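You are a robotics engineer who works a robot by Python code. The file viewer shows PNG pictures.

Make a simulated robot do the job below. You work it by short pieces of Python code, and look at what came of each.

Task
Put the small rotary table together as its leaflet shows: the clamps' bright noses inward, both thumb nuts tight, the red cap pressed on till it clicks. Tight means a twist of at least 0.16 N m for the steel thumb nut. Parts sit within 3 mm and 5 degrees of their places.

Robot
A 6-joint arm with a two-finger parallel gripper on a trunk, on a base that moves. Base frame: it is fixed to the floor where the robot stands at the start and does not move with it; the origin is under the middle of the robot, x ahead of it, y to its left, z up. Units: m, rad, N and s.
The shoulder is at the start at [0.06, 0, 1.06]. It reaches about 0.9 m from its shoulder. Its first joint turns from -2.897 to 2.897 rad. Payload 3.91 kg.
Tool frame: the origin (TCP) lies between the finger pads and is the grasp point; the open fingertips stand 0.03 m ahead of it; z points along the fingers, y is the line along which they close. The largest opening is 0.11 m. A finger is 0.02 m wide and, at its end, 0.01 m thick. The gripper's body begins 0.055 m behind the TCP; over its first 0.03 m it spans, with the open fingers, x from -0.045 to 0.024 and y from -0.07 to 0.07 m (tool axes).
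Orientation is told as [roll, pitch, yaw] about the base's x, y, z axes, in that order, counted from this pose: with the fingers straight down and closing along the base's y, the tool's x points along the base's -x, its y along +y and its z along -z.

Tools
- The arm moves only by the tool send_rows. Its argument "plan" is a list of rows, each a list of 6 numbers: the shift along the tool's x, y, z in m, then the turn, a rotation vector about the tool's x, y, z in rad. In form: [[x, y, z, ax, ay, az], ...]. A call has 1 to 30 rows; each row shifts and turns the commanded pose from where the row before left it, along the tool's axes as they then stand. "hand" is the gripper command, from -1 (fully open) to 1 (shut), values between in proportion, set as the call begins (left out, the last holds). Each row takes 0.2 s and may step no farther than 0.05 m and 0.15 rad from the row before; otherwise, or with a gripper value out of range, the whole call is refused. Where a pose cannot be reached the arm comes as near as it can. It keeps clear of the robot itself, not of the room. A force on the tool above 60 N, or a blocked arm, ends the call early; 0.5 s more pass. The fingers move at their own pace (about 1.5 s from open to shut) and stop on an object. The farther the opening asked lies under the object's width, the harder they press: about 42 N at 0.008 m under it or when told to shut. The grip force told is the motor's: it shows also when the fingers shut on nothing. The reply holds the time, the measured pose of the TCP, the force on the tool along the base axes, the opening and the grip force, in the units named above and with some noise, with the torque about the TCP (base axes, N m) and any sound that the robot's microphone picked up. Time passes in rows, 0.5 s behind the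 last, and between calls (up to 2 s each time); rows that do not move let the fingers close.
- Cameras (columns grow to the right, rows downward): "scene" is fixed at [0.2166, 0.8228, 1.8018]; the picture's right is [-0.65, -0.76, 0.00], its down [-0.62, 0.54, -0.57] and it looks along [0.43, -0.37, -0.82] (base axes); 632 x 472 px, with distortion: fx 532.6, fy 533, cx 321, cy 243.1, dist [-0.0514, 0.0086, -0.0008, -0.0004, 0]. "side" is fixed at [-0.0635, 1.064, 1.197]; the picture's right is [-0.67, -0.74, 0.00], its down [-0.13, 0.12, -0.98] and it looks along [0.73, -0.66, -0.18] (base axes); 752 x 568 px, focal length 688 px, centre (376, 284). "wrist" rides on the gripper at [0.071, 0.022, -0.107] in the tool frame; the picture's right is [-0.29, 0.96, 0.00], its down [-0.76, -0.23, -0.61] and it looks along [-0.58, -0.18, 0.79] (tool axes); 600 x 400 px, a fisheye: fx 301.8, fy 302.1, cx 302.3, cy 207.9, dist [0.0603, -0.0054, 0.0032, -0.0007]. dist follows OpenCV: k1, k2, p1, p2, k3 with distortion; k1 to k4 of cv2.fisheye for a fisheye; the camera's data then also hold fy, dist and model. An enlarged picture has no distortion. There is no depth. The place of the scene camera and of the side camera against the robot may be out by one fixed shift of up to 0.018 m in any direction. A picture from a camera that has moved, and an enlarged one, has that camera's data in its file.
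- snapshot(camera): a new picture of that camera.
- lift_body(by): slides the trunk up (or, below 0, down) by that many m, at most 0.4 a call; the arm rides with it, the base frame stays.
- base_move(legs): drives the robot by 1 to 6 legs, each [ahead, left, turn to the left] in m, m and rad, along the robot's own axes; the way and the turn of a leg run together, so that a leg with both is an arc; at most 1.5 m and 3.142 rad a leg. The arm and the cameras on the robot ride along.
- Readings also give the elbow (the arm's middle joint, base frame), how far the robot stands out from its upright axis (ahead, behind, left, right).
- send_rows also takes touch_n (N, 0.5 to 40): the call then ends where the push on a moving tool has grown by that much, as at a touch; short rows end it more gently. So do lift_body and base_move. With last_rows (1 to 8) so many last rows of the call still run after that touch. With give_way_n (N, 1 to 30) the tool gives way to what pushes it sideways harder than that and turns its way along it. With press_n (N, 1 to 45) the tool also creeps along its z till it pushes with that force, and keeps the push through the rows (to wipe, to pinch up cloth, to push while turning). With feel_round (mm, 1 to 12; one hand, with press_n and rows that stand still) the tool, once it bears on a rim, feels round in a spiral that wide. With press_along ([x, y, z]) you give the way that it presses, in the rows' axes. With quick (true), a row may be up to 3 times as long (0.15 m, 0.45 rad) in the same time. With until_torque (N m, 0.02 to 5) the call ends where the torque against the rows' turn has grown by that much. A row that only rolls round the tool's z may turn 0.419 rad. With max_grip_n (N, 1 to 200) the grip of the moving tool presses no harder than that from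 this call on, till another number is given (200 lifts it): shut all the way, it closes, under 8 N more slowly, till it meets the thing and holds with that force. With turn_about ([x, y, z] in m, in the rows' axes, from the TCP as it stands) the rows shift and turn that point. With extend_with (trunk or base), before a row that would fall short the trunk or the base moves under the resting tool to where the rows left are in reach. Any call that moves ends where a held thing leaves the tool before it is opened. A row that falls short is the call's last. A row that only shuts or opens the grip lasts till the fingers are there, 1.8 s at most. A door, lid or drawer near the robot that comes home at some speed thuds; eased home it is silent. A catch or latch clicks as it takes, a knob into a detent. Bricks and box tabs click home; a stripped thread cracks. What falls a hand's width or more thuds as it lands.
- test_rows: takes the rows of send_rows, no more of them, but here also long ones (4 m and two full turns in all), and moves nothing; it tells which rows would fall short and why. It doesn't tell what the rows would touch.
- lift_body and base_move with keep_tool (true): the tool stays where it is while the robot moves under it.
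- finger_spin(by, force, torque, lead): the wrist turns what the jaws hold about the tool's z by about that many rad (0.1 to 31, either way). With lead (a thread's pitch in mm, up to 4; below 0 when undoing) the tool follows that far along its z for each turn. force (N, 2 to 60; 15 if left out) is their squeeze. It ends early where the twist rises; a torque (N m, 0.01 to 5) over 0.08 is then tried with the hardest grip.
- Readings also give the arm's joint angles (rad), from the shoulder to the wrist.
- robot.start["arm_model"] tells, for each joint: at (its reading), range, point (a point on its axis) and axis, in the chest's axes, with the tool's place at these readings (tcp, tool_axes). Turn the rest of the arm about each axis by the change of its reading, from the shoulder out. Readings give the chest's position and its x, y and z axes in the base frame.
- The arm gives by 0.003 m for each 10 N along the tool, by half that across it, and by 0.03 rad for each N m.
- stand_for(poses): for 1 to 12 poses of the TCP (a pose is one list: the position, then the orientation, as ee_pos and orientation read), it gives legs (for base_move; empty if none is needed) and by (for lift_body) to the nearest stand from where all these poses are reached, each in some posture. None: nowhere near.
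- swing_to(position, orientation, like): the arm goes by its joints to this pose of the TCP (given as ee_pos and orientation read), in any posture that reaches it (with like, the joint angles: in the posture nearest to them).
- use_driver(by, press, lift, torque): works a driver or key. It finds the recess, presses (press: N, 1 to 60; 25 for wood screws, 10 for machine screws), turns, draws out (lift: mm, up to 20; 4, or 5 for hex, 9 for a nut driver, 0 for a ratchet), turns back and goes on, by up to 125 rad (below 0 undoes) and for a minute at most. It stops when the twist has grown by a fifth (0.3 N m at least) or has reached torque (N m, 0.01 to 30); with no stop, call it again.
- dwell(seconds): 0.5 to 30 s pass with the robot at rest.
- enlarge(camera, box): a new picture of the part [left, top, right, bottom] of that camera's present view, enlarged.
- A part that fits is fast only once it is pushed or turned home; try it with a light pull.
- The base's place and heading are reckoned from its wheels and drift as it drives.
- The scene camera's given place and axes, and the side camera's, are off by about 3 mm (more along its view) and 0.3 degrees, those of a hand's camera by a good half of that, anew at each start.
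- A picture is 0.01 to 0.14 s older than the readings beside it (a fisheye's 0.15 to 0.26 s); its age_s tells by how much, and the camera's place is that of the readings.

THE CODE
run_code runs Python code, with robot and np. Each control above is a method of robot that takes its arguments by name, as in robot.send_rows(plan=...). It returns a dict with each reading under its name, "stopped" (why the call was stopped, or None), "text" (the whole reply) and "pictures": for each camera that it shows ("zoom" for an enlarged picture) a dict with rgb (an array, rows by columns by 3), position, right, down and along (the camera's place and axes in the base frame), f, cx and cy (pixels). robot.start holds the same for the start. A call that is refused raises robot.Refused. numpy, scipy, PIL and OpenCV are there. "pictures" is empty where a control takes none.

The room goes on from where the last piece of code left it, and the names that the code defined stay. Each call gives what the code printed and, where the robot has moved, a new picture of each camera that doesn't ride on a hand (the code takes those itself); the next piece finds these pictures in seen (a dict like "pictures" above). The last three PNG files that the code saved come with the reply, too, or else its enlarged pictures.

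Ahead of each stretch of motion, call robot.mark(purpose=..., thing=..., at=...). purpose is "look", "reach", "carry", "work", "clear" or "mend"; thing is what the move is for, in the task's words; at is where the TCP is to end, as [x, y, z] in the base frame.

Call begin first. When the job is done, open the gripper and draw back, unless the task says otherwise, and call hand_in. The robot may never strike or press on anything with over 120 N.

Request:
begin()

```text
The code runs in /workdir/runs/start0.
t: 0.0
ee_pos: [0.3106, 0.25, 1.1807]
orientation: [-0.002, 0.001, 0.0]
wrist_force: [0.1, 0.2, -0.4]
torque: [0.0, 0.01, 0.03]
finger_gap: 0.11
grasp_force: 0.0
joint angles: [-0.782, 0.131, 0.0, 1.468, 0.0, 1.545, 0.782]
elbow: [0.0742, 0.0143, 1.4239]
trunk travel left (down, up): [-0.5, 0.09]
robot x, y, heading: [0.0045, -0.0014, -0.001]
stands out: [0.365, 0.296, 0.32, 0.296]
chest position: [0.0008, -0.0002, 1.0595]
chest axes: [[1.0, 0.0, -0.0001], [0.0, 1.0, -0.0009], [0.0001, 0.0009, 1.0]]
at 0 s; pictures: scene, side
```

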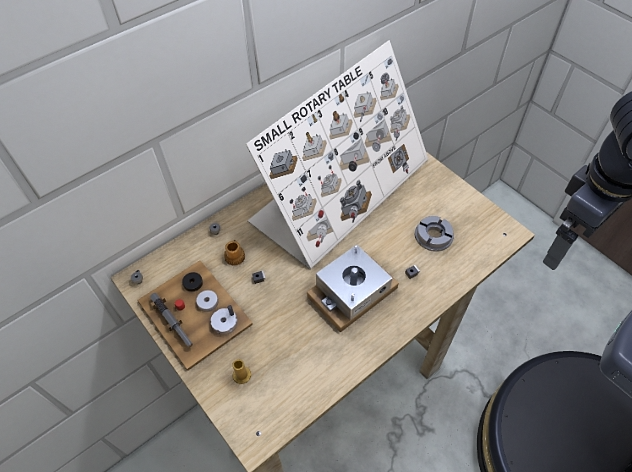

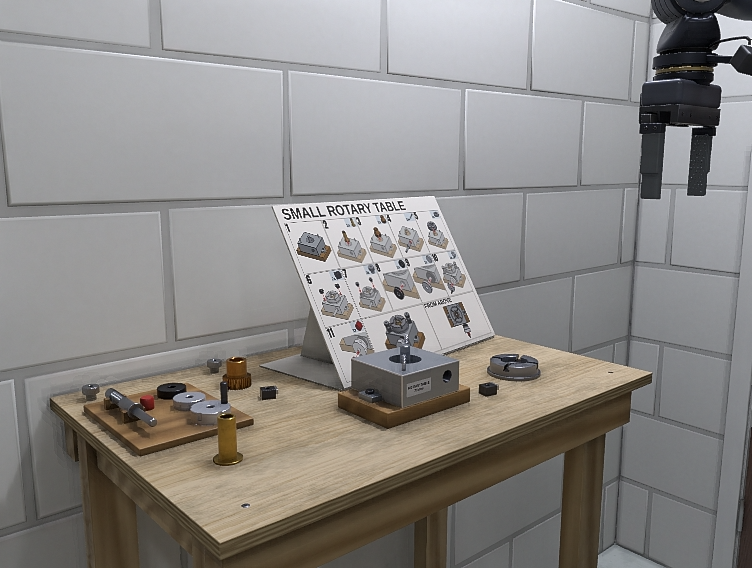

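```python
from PIL import Image
import cv2, os
print(os.getcwd())
def save(p,name):
    Image.fromarray(p['rgb'] if isinstance(p,dict) else p).save(name)
r=robot.enlarge(camera='side',box=[270,190,500,390])
print({k:(v if k!='rgb' else v.shape) for k,v in r['pictures']['zoom'].items()})
save(r['pictures']['zoom'],'z1.png')
r=robot.enlarge(camera='scene',box=[235,35,435,270])
save(r['pictures']['zoom'],'z2.png')
print({k:(v if k!='rgb' else v.shape) for k,v in r['pictures']['zoom'].items()})
print(robot.start.keys()); print(robot.start['arm_model'])
for c,p in robot.start['pictures'].items(): print(c,{k:(v if k!='rgb' else v.shape) for k,v in p.items()})
```

```text
/workdir/runs/start0
{'position': array([-0.0635,  1.064 ,  1.197 ]), 'right': array([-0.6678, -0.7444,  0.    ]), 'down': array([-0.1307,  0.1172, -0.9845]), 'along': array([ 0.7328, -0.6574, -0.1755]), 'f': 1954.8, 'cx': 350.4, 'cy': 267.0, 'age_s': 0.08, 'rgb': (568, 752, 3)}
{'position': array([0.2166, 0.8228, 1.8018]), 'right': array([-0.654 , -0.7565,  0.    ]), 'down': array([-0.6201,  0.5361, -0.5728]), 'along': array([ 0.4333, -0.3746, -0.8197]), 'f': 1062.3, 'cx': 287.6, 'cy': 418.5, 'age_s': 0.107, 'rgb': (472, 632, 3)}
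dict_keys(['stopped', 'text', 't', 'ee_pos', 'orientation', 'wrist_force', 'torque', 'finger_gap', 'grasp_force', 'joint angles', 'elbow', 'trunk travel left (down, up)', 'robot x, y, heading', 'stands out', 'chest position', 'chest axes', 'pictures', 'arm_model'])
{'at': [-0.78261, 0.1302, 0.0, 1.46712, 0.0, 1.54427, 0.78243], 'range': [[-2.86234, 2.86234], [-1.46608, 2.05949], [0.0, 0.0], [0.03491, 2.6529], [-2.86234, 2.86234], [-2.00713, 2.00713], [-3.00197, 3.00197]], 'point': [[0.0599, -0.0008, -0.1655], [0.0599, -0.0009, 0.0002], [0.0699, 0.009, 0.1085], [0.0722, 0.0111, 0.365], [0.1479, 0.0864, 0.3322], [0.3098, 0.2474, 0.3263], [0.3098, 0.2475, 0.2563]], 'axis': [[0.0001, 0.0009, -1.0], [-0.7052, 0.7091, 0.0005], [0.0, 0.0, 0.0], [-0.7052, 0.7091, 0.0005], [0.7088, 0.7049, -0.026], [-0.7052, 0.7091, 0.0004], [0.0001, 0.0007, -1.0]], 'slides': [False, False, False, False, False, False, False], 'tcp': [0.3099, 0.2476, 0.1213], 'tool_axes': [[-1.0, -0.0001, -0.0001], [-0.0001, 1.0, 0.0007], [0.0001, 0.0007, -1.0]]}
scene {'position': array([0.2166, 0.8228, 1.8018]), 'right': array([-0.654 , -0.7565,  0.    ]), 'down': array([-0.6201,  0.5361, -0.5728]), 'along': array([ 0.4333, -0.3746, -0.8197]), 'f': 532.6, 'cx': 321.0, 'cy': 243.1, 'fy': 533.0, 'dist': array([-0.0514,  0.0086, -0.0008, -0.0004,  0.    ]), 'model': 'radial', 'age_s': 0.107, 'rgb': (472, 632, 3)}
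wrist {'position': array([0.2393, 0.2715, 1.2882]), 'right': array([ 0.2905,  0.9569, -0.0015]), 'down': array([ 0.7599, -0.2297,  0.6082]), 'along': array([ 0.5816, -0.1778, -0.7938]), 'f': 301.8, 'cx': 302.3, 'cy': 207.9, 'fy': 302.1, 'dist': array([ 0.0603, -0.0054,  0.0032, -0.0007]), 'model': 'fisheye', 'age_s': 0.233, 'rgb': (400, 600, 3)}
side {'position': array([-0.0635,  1.064 ,  1.197 ]), 'right': array([-0.6678, -0.7444,  0.    ]), 'down': array([-0.1307,  0.1172, -0.9845]), 'along': array([ 0.7328, -0.6574, -0.1755]), 'f': 688.3, 'cx': 376.0, 'cy': 284.0, 'age_s': 0.08, 'rgb': (568, 752, 3)}
at 0 s; pictures: z1.png, z2.png
```

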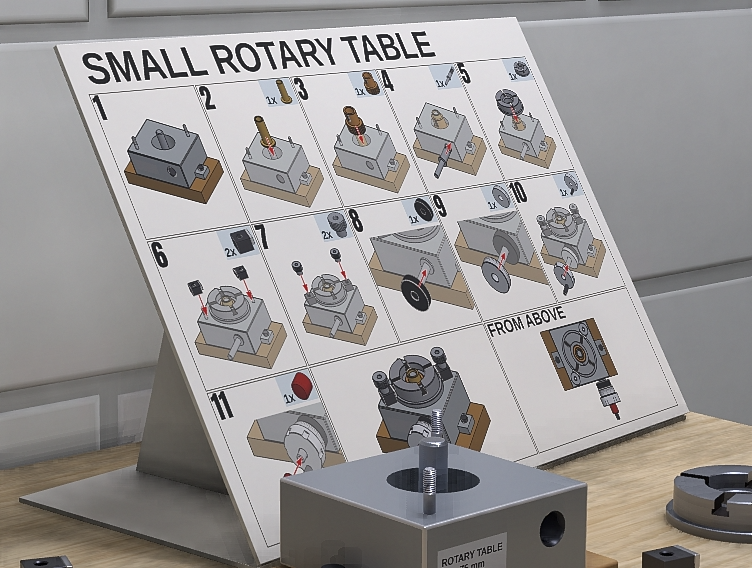

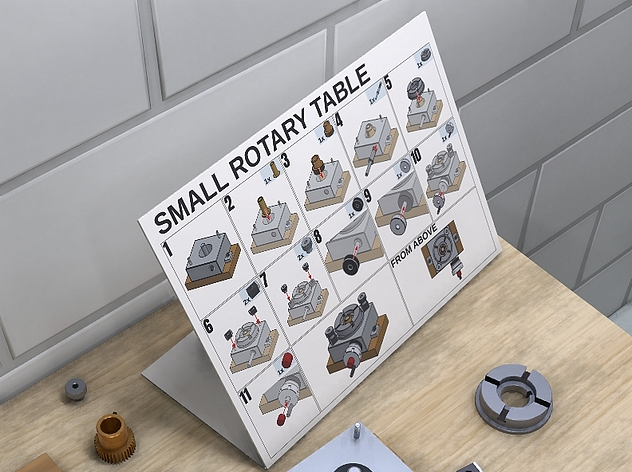

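```python
def zoom(cam,box,name=None,scale=1):
    p=robot.enlarge(camera=cam,box=box)['pictures']['zoom']
    if name:
        im=p['rgb']
        if scale!=1: im=cv2.resize(im,None,fx=scale,fy=scale,interpolation=cv2.INTER_CUBIC)
        save(im,name)
    return p
zoom('side',[290,210,390,285],'z1.png',1.6)
zoom('side',[370,203,470,278],'z2.png',1.6)
zoom('side',[300,258,400,333],'z3.png',1.6)
```

```text
at 0 s; pictures: z1.png, z2.png, z3.png
```

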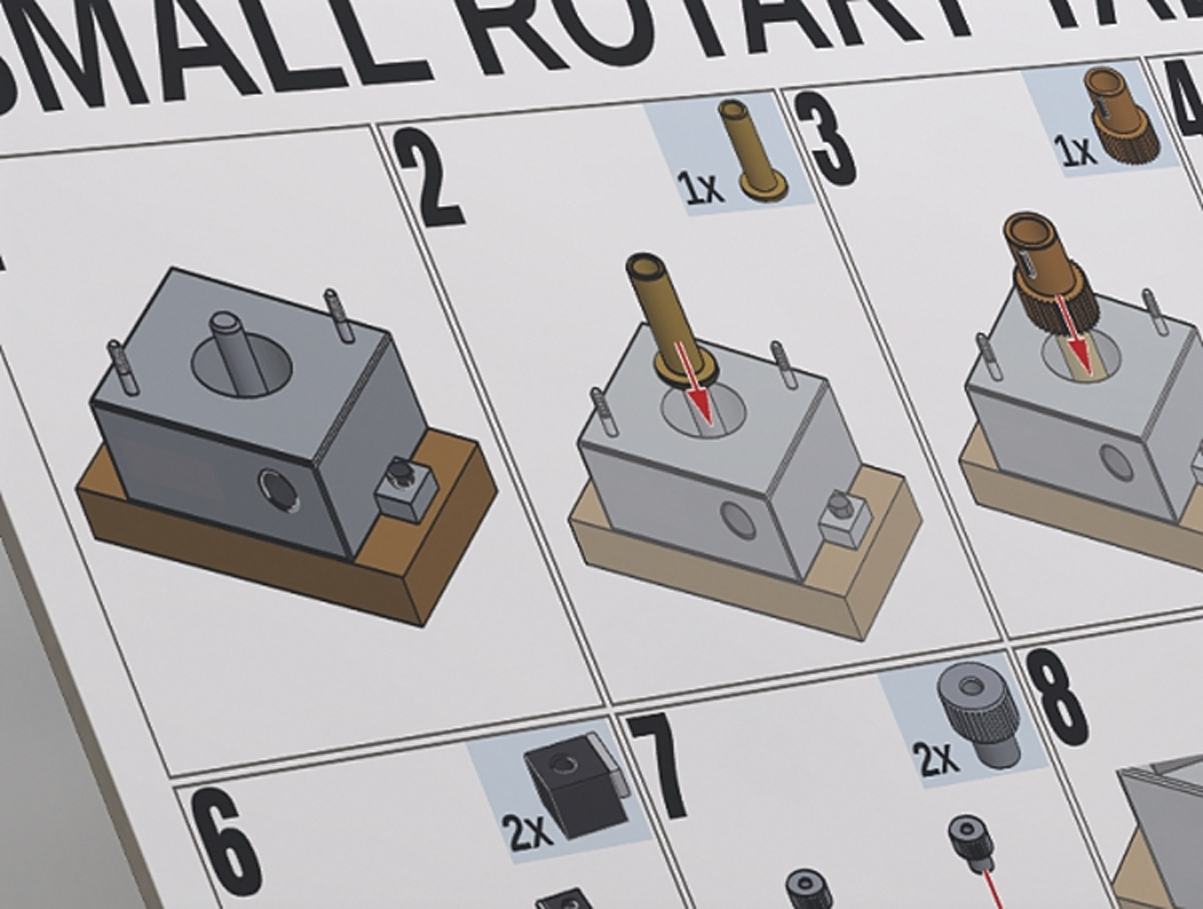

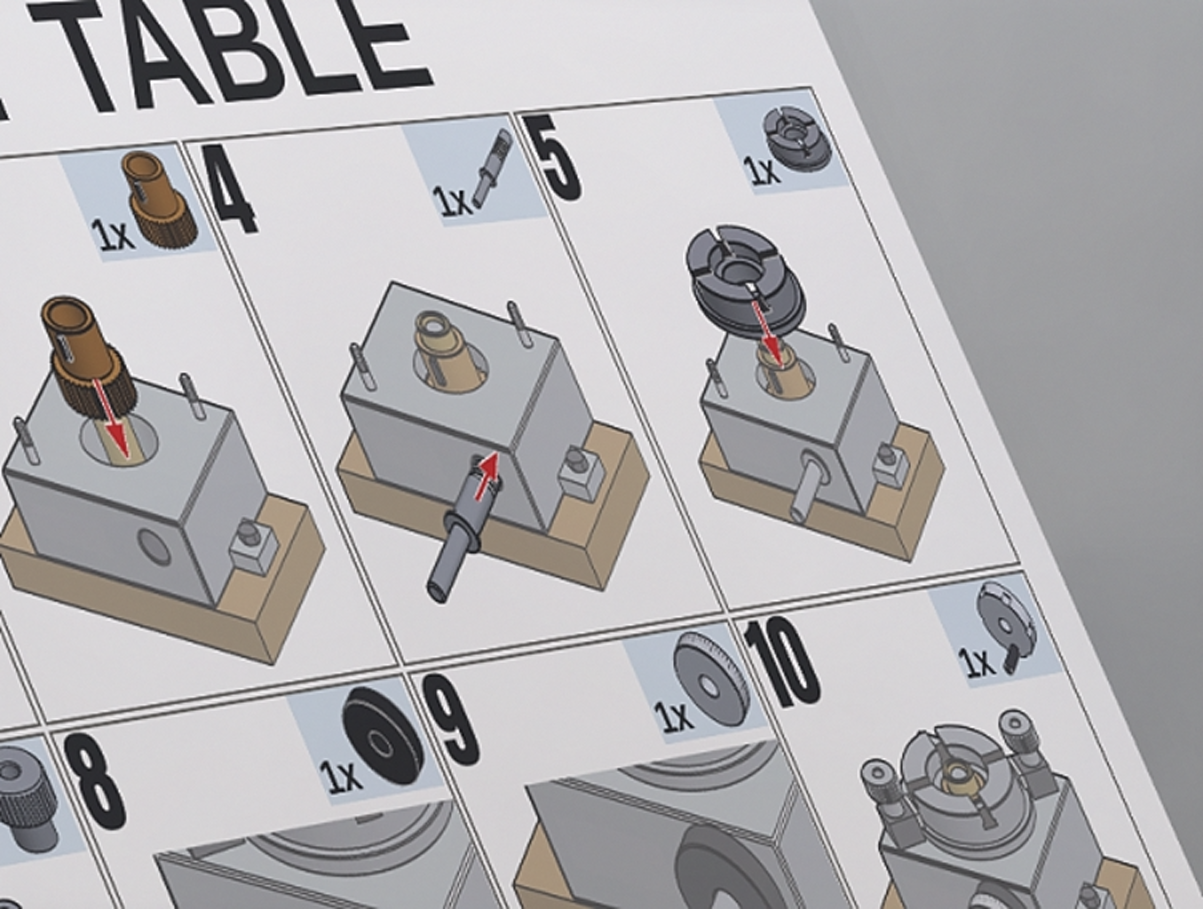

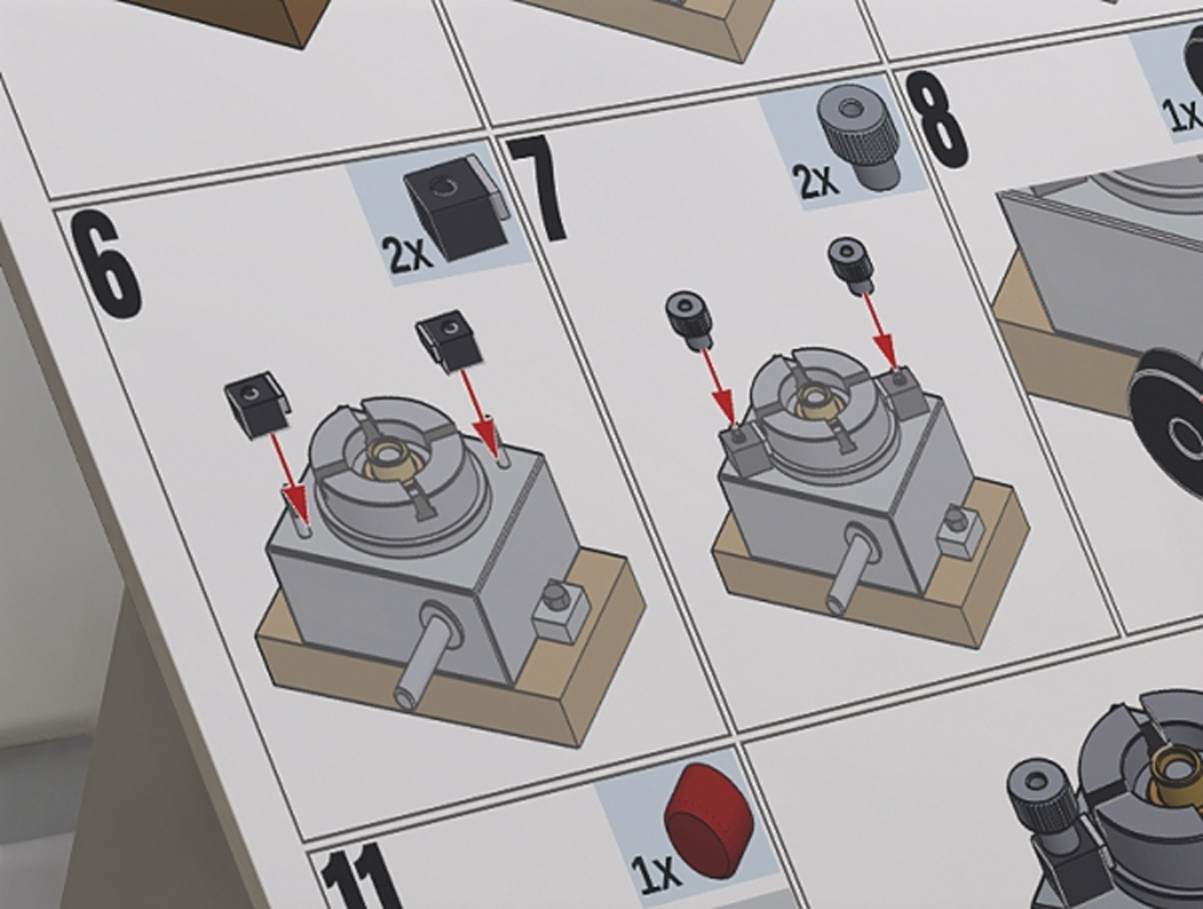

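```python
zoom('side',[378,245,478,320],'z1.png',1.6)
zoom('side',[325,300,425,375],'z2.png',1.6)
zoom('side',[405,285,505,360],'z3.png',1.6)
```

```text
at 0 s; pictures: z1.png, z2.png, z3.png
```

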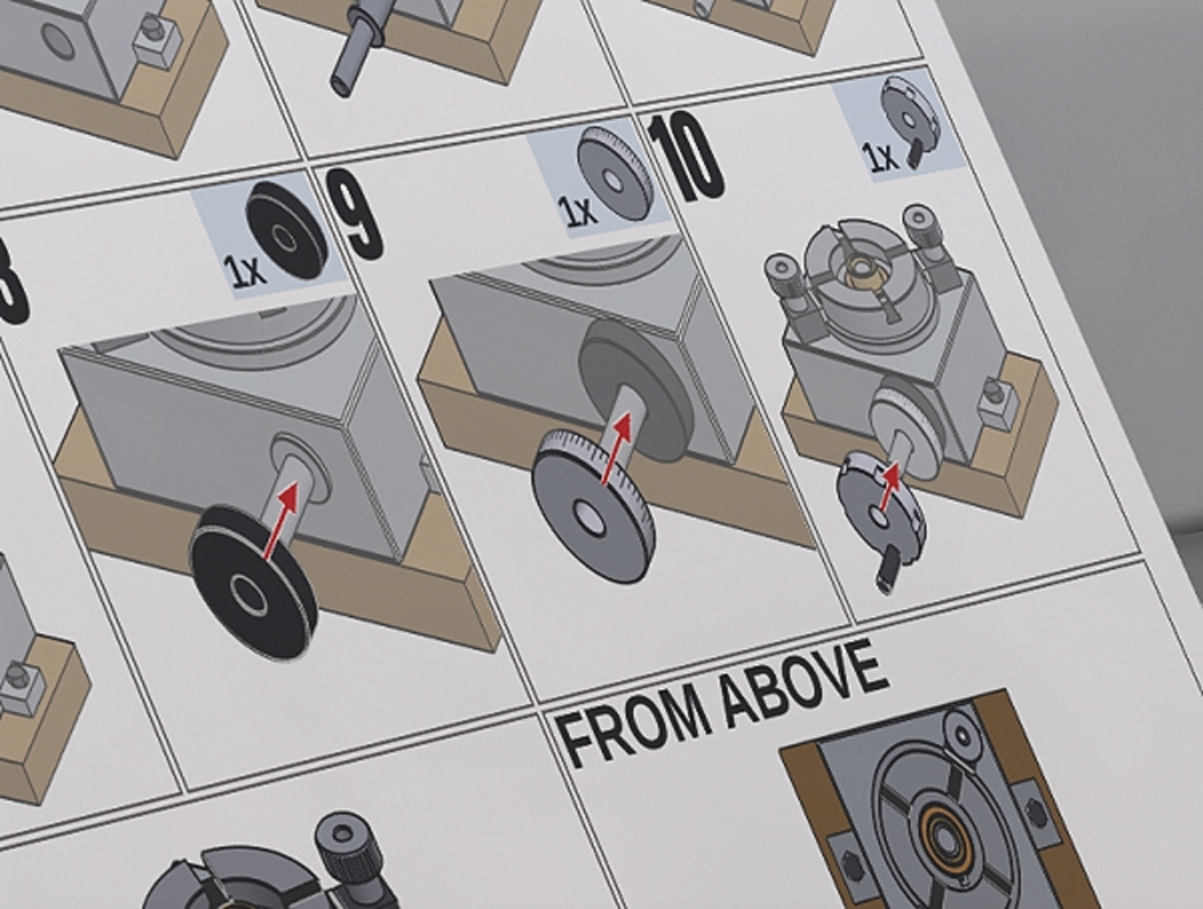

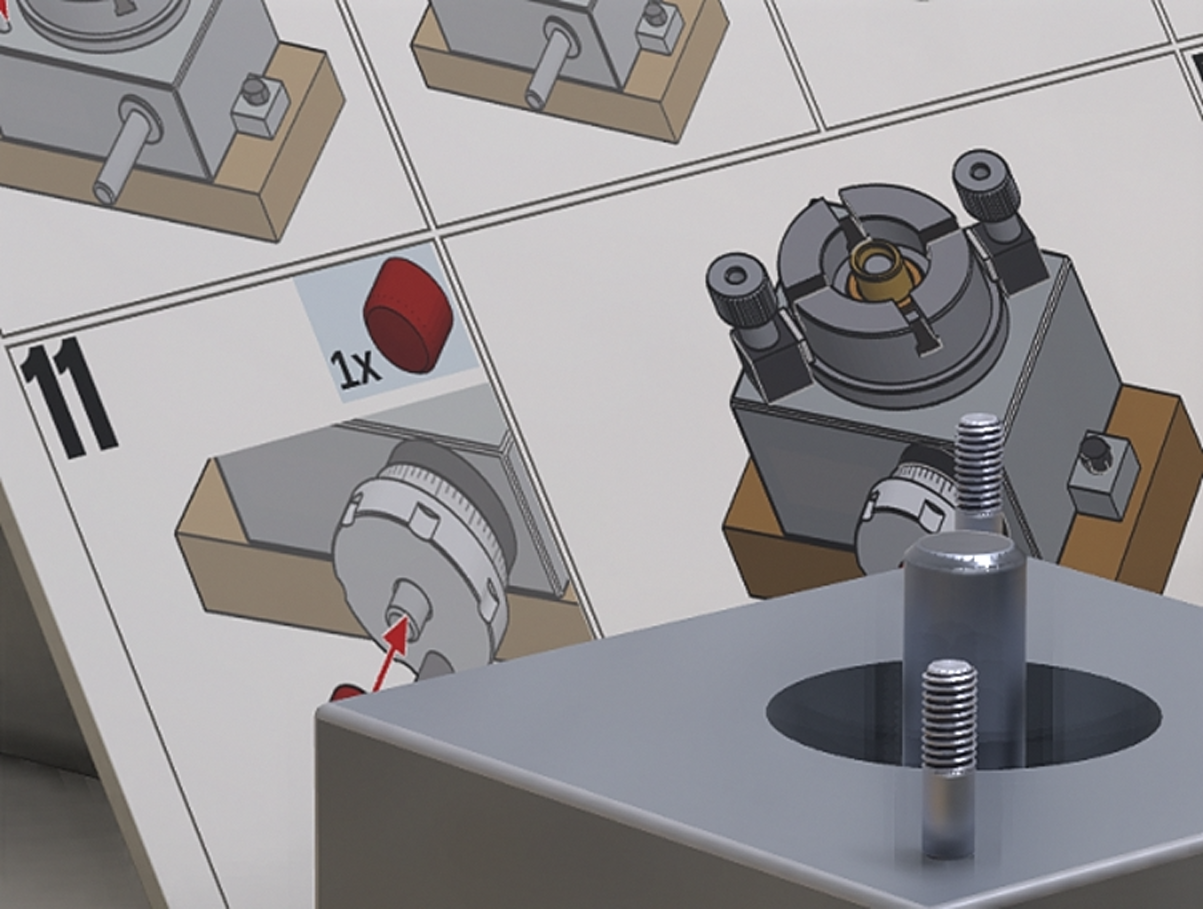

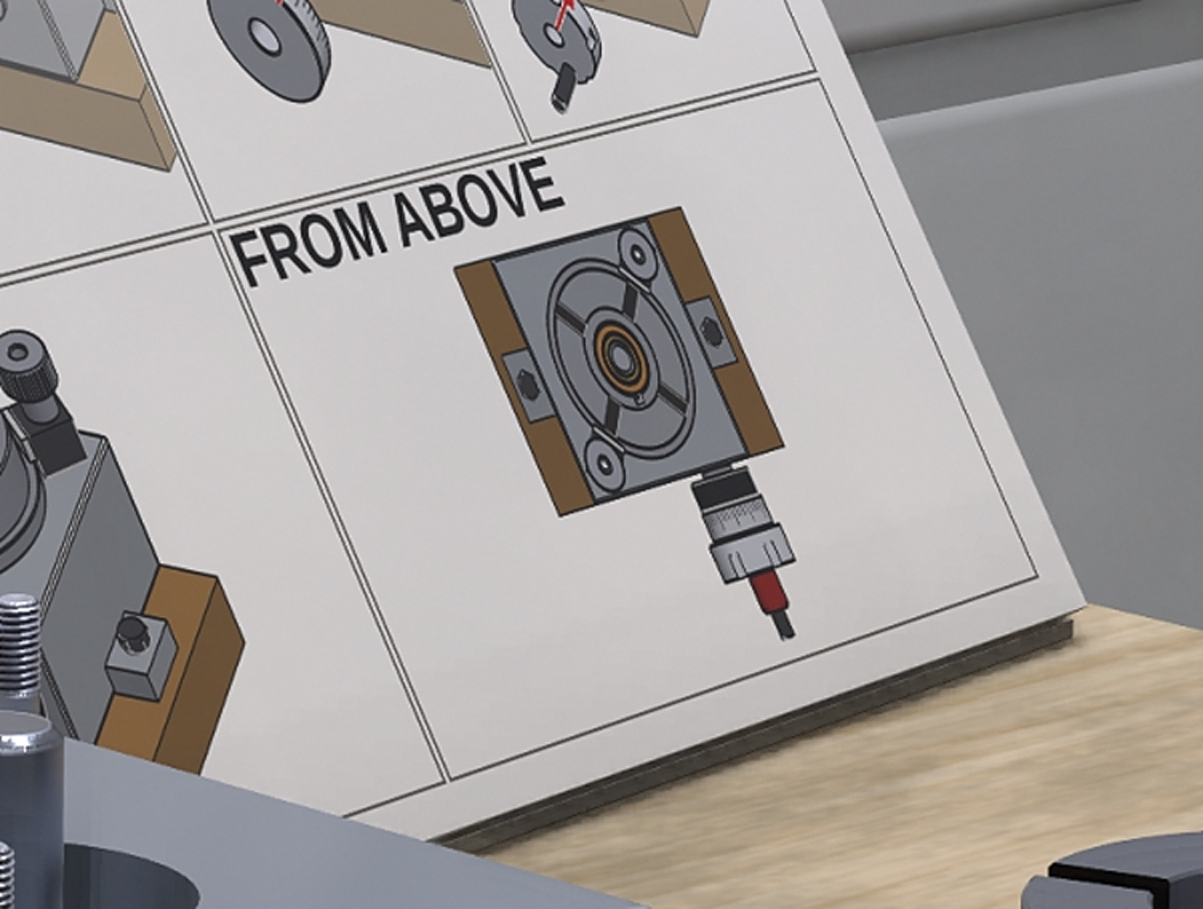

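```python
zoom('scene',[295,185,385,252],'z1.png',1.9)
zoom('scene',[355,125,445,192],'z2.png',1.9)
zoom('scene',[275,160,365,227],'z3.png',1.9)
```

```text
at 0 s; pictures: z1.png, z2.png, z3.png
```

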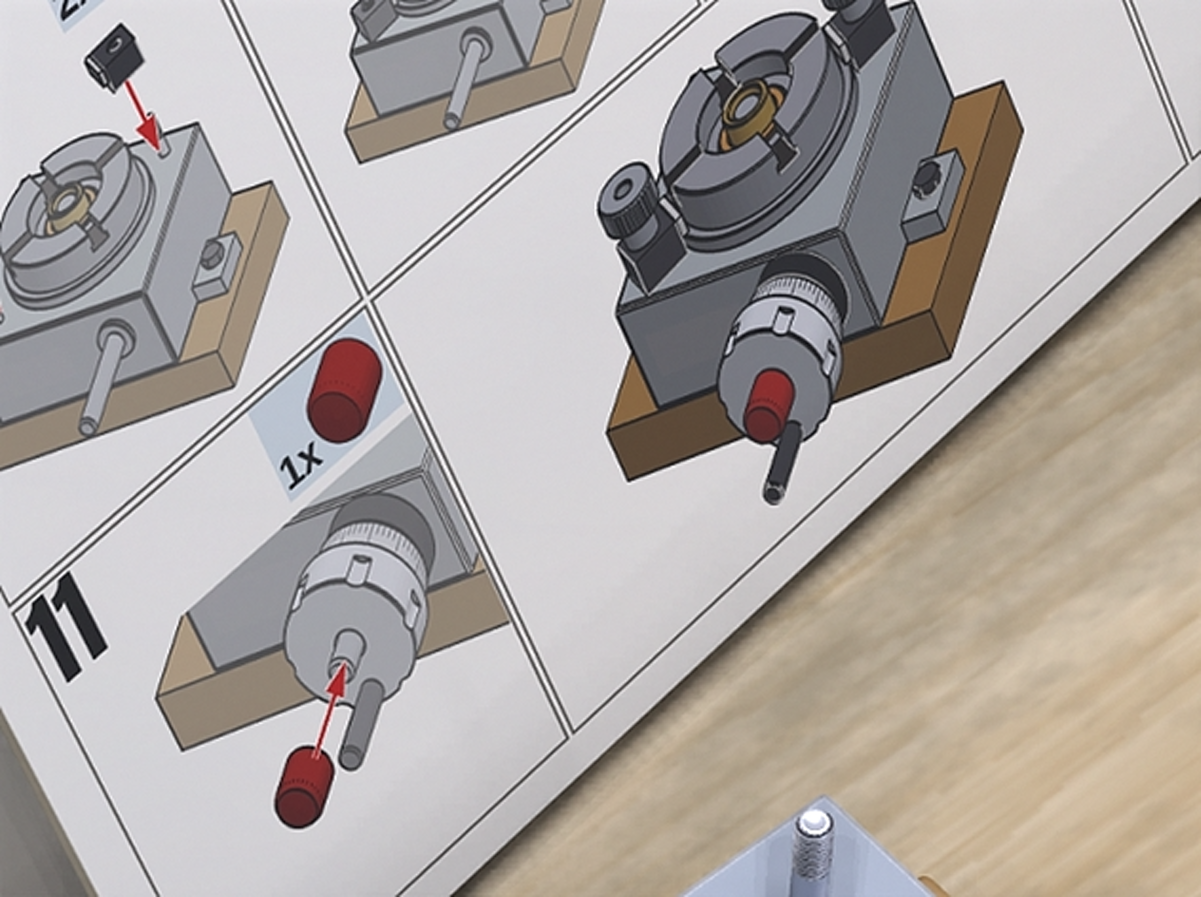

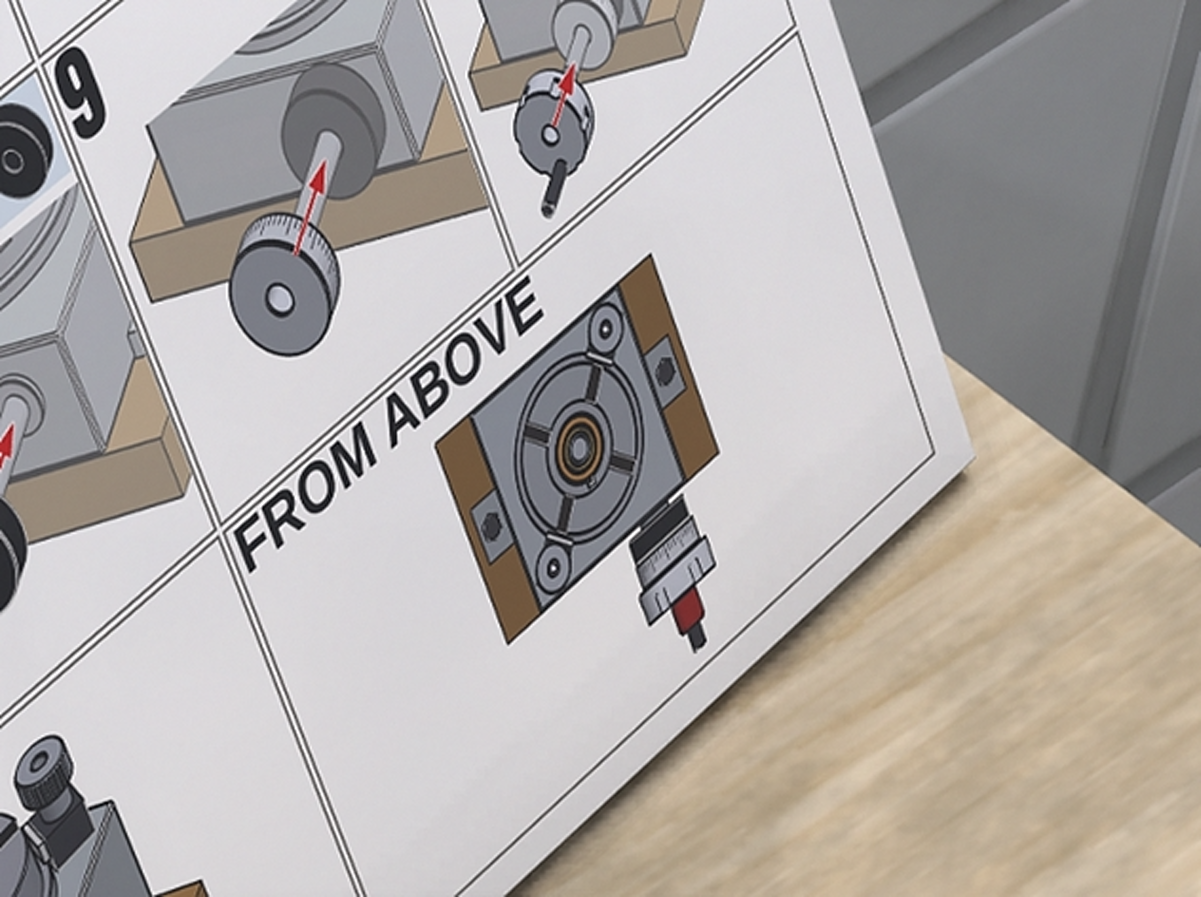

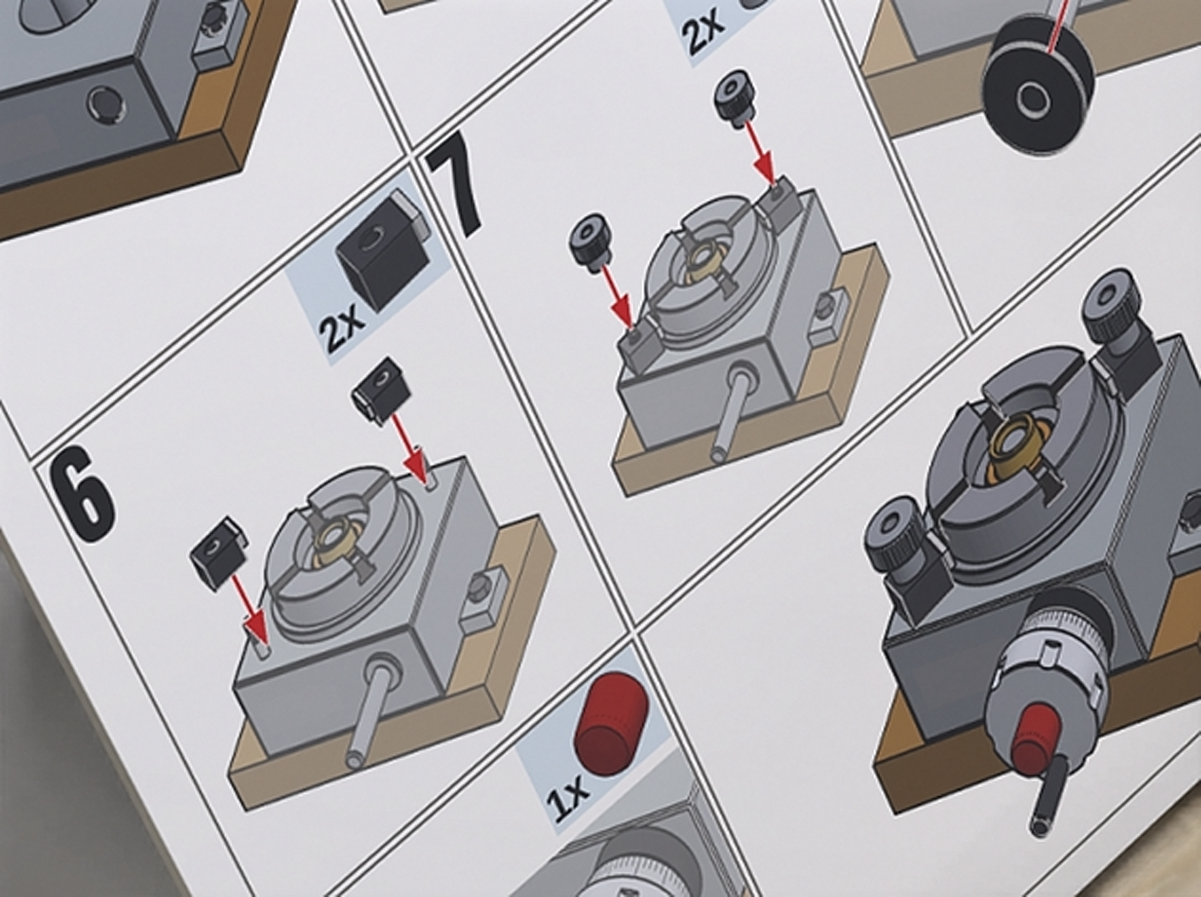

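```python
Z={}
Z['sc_tray']=zoom('scene',[135,255,260,372],'z1.png',1.9)
Z['sd_tray']=zoom('side',[75,350,255,470],'z2.png',1.6)
Z['sc_house']=zoom('scene',[300,235,425,335],'z3.png',1.9)
```

```text
at 0 s; pictures: z1.png, z2.png, z3.png
```

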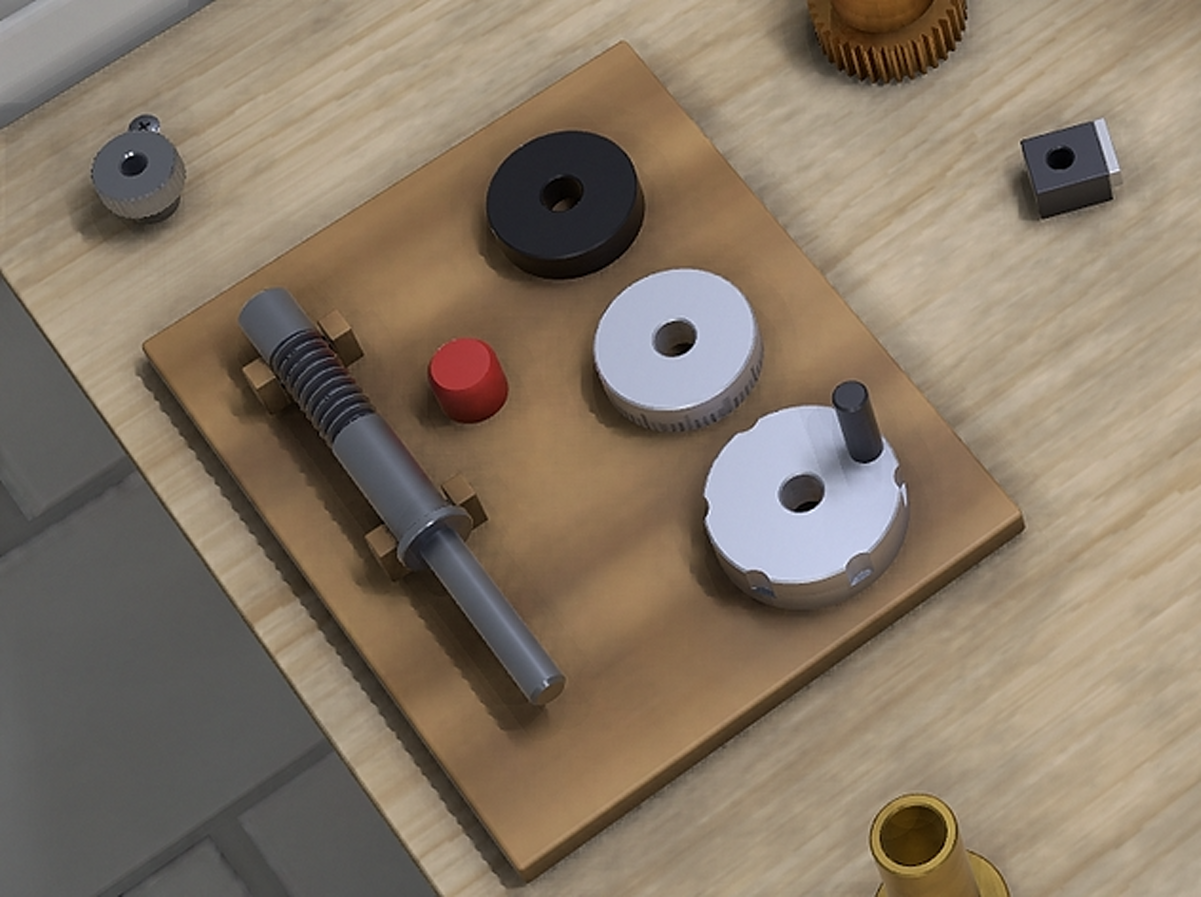

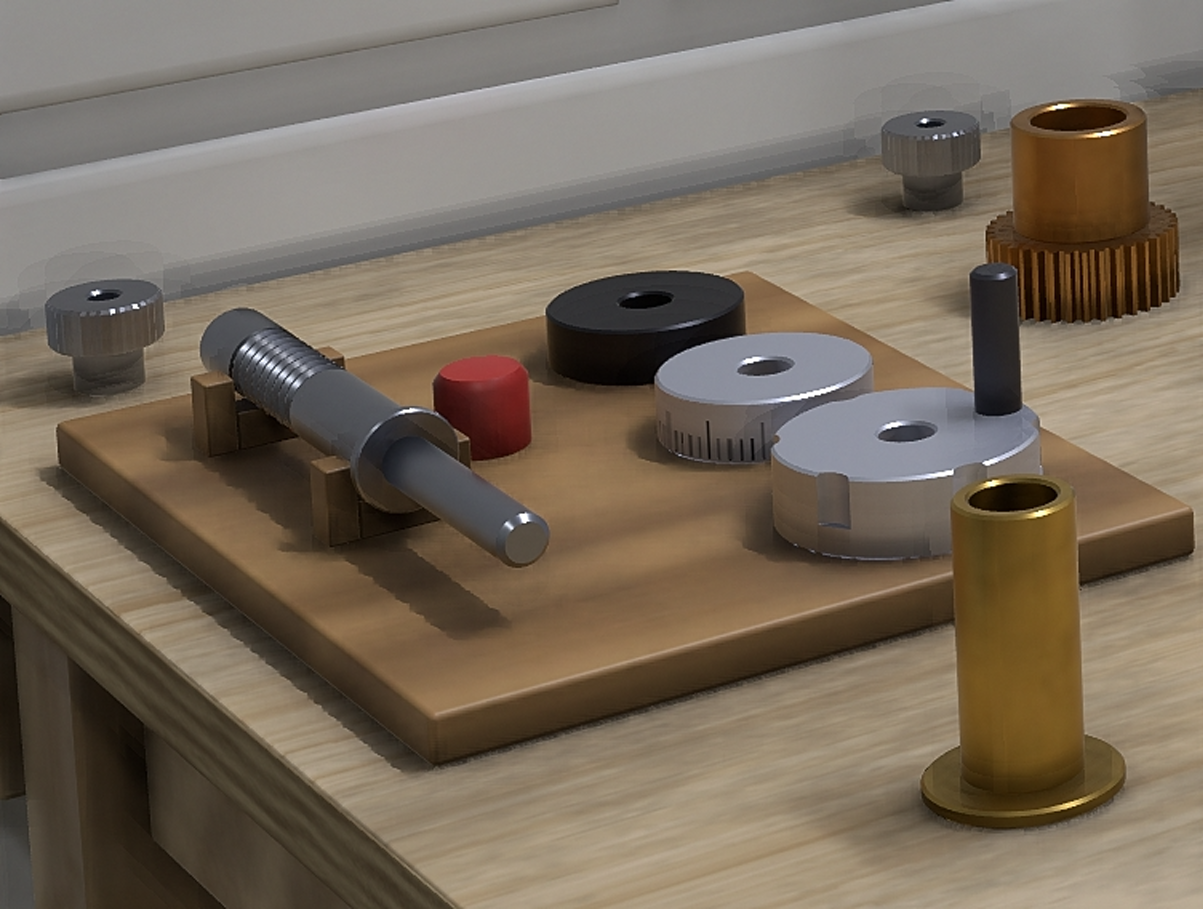

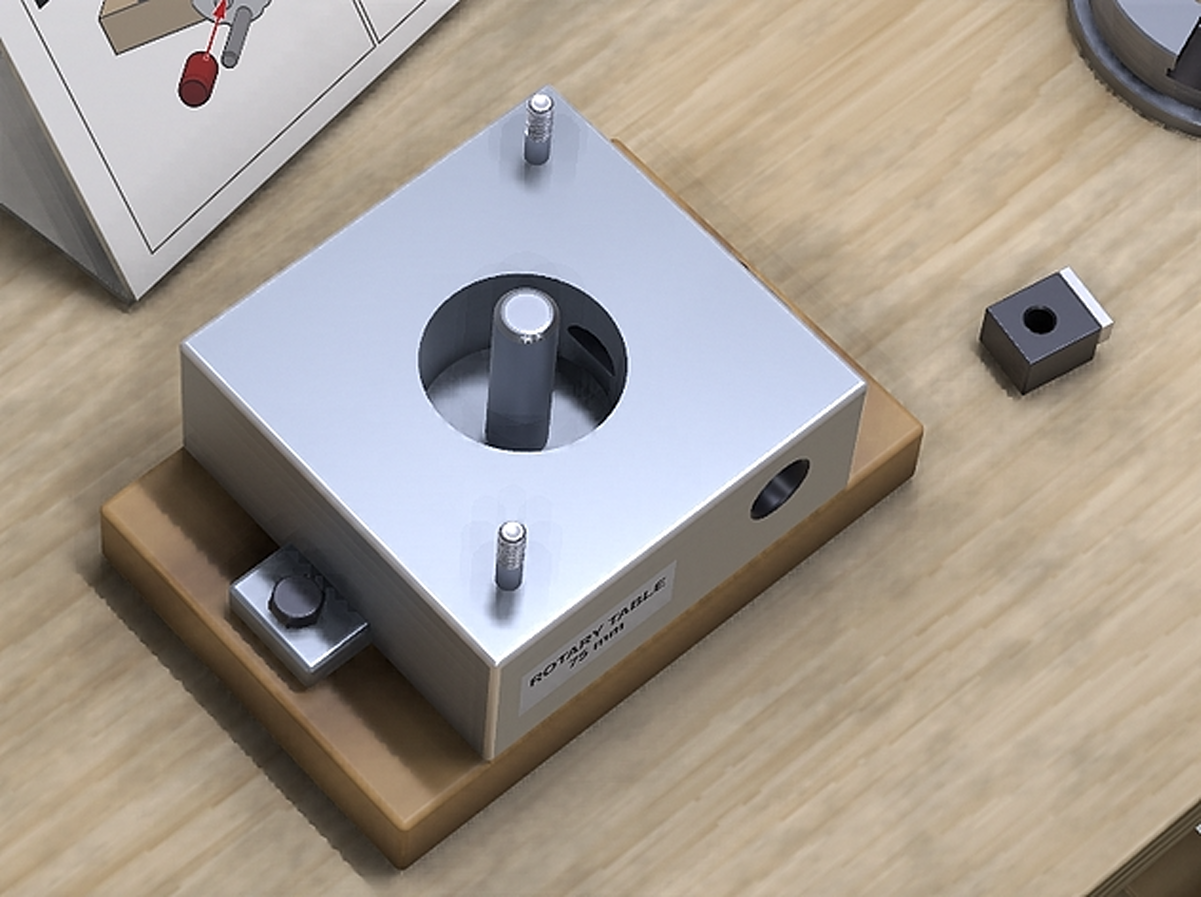

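```python
Z['sc_tab']=zoom('scene',[385,205,485,290],'z1.png',1.9)
Z['sd_house']=zoom('side',[330,330,480,430],'z2.png',1.6)
Z['sc_small']=zoom('scene',[190,215,290,290],'z3.png',1.9)
```

```text
at 0 s; pictures: z1.png, z2.png, z3.png
```

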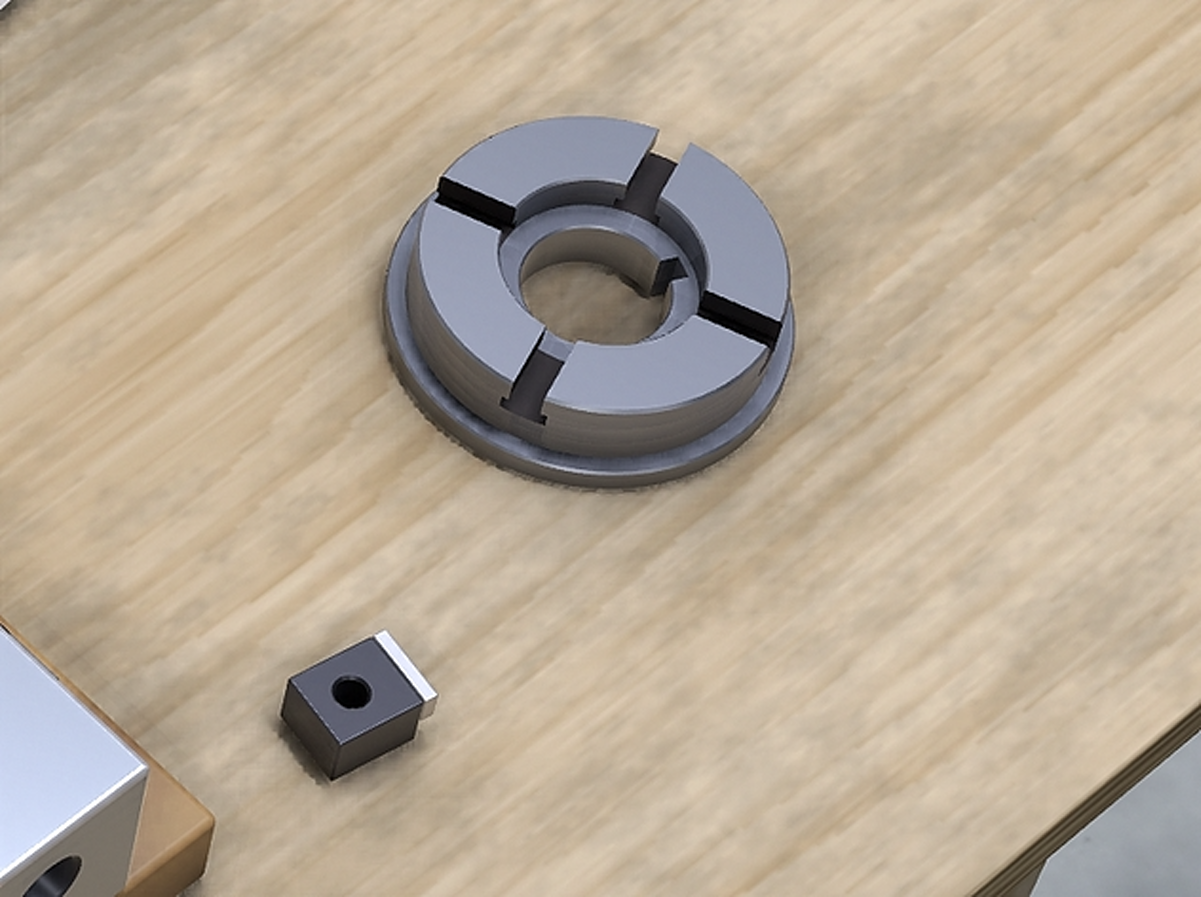

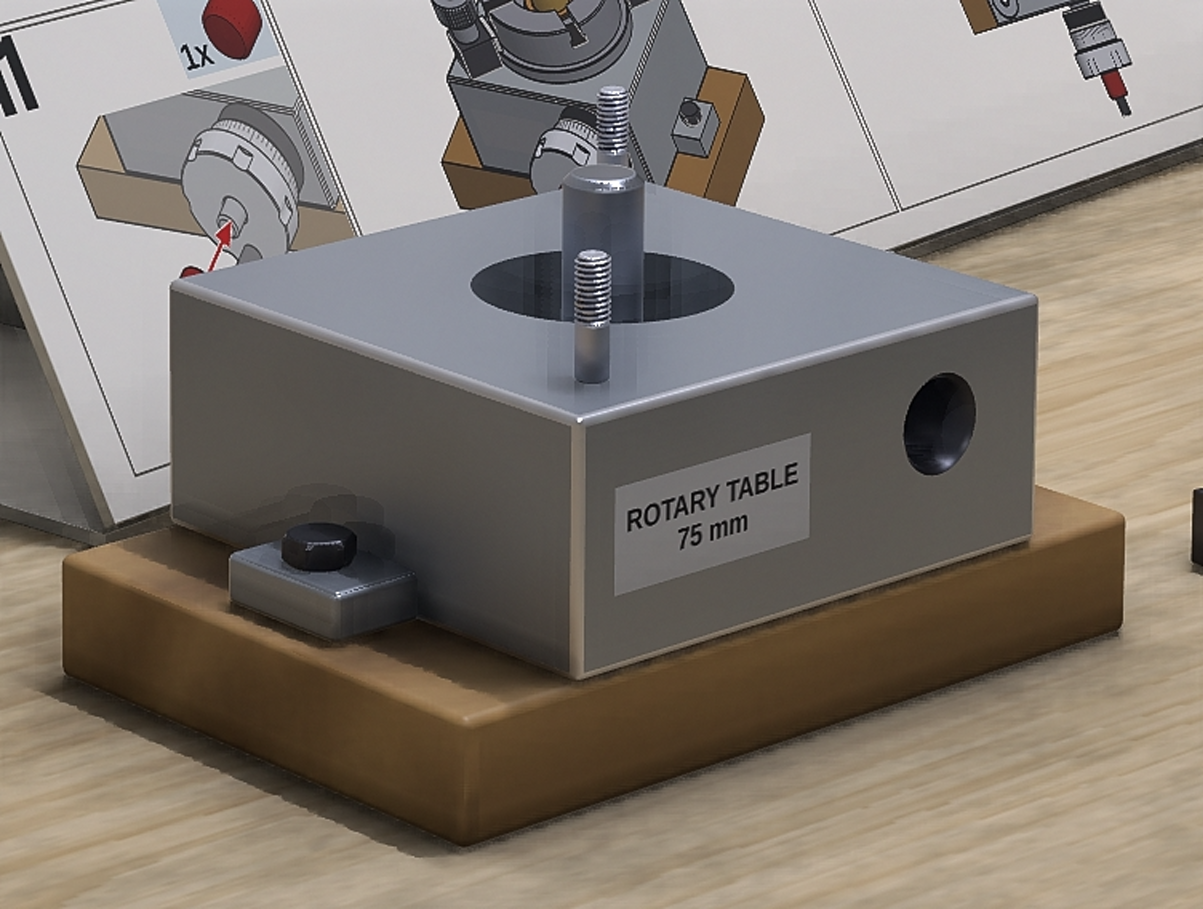

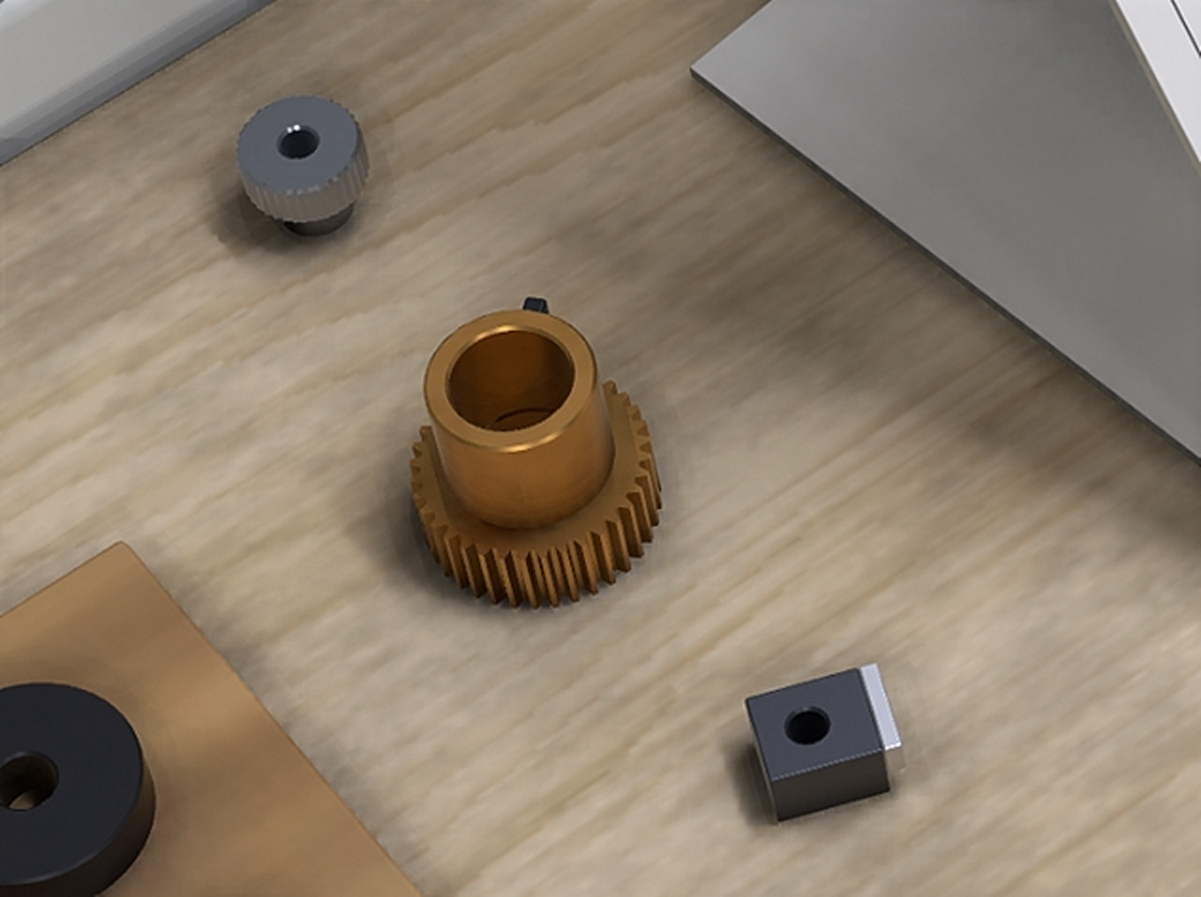

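```python
Z['sd_small']=zoom('side',[190,345,300,420],'z1.png',1.6)
Z['sd_tab']=zoom('side',[460,335,560,410],'z2.png',1.6)
w=robot.snapshot(camera='wrist')['pictures']['wrist']
save(cv2.resize(w['rgb'],None,fx=2,fy=2,interpolation=cv2.INTER_CUBIC),'z3.png')
```

```text
at 0 s; pictures: z1.png, z2.png, z3.png
```

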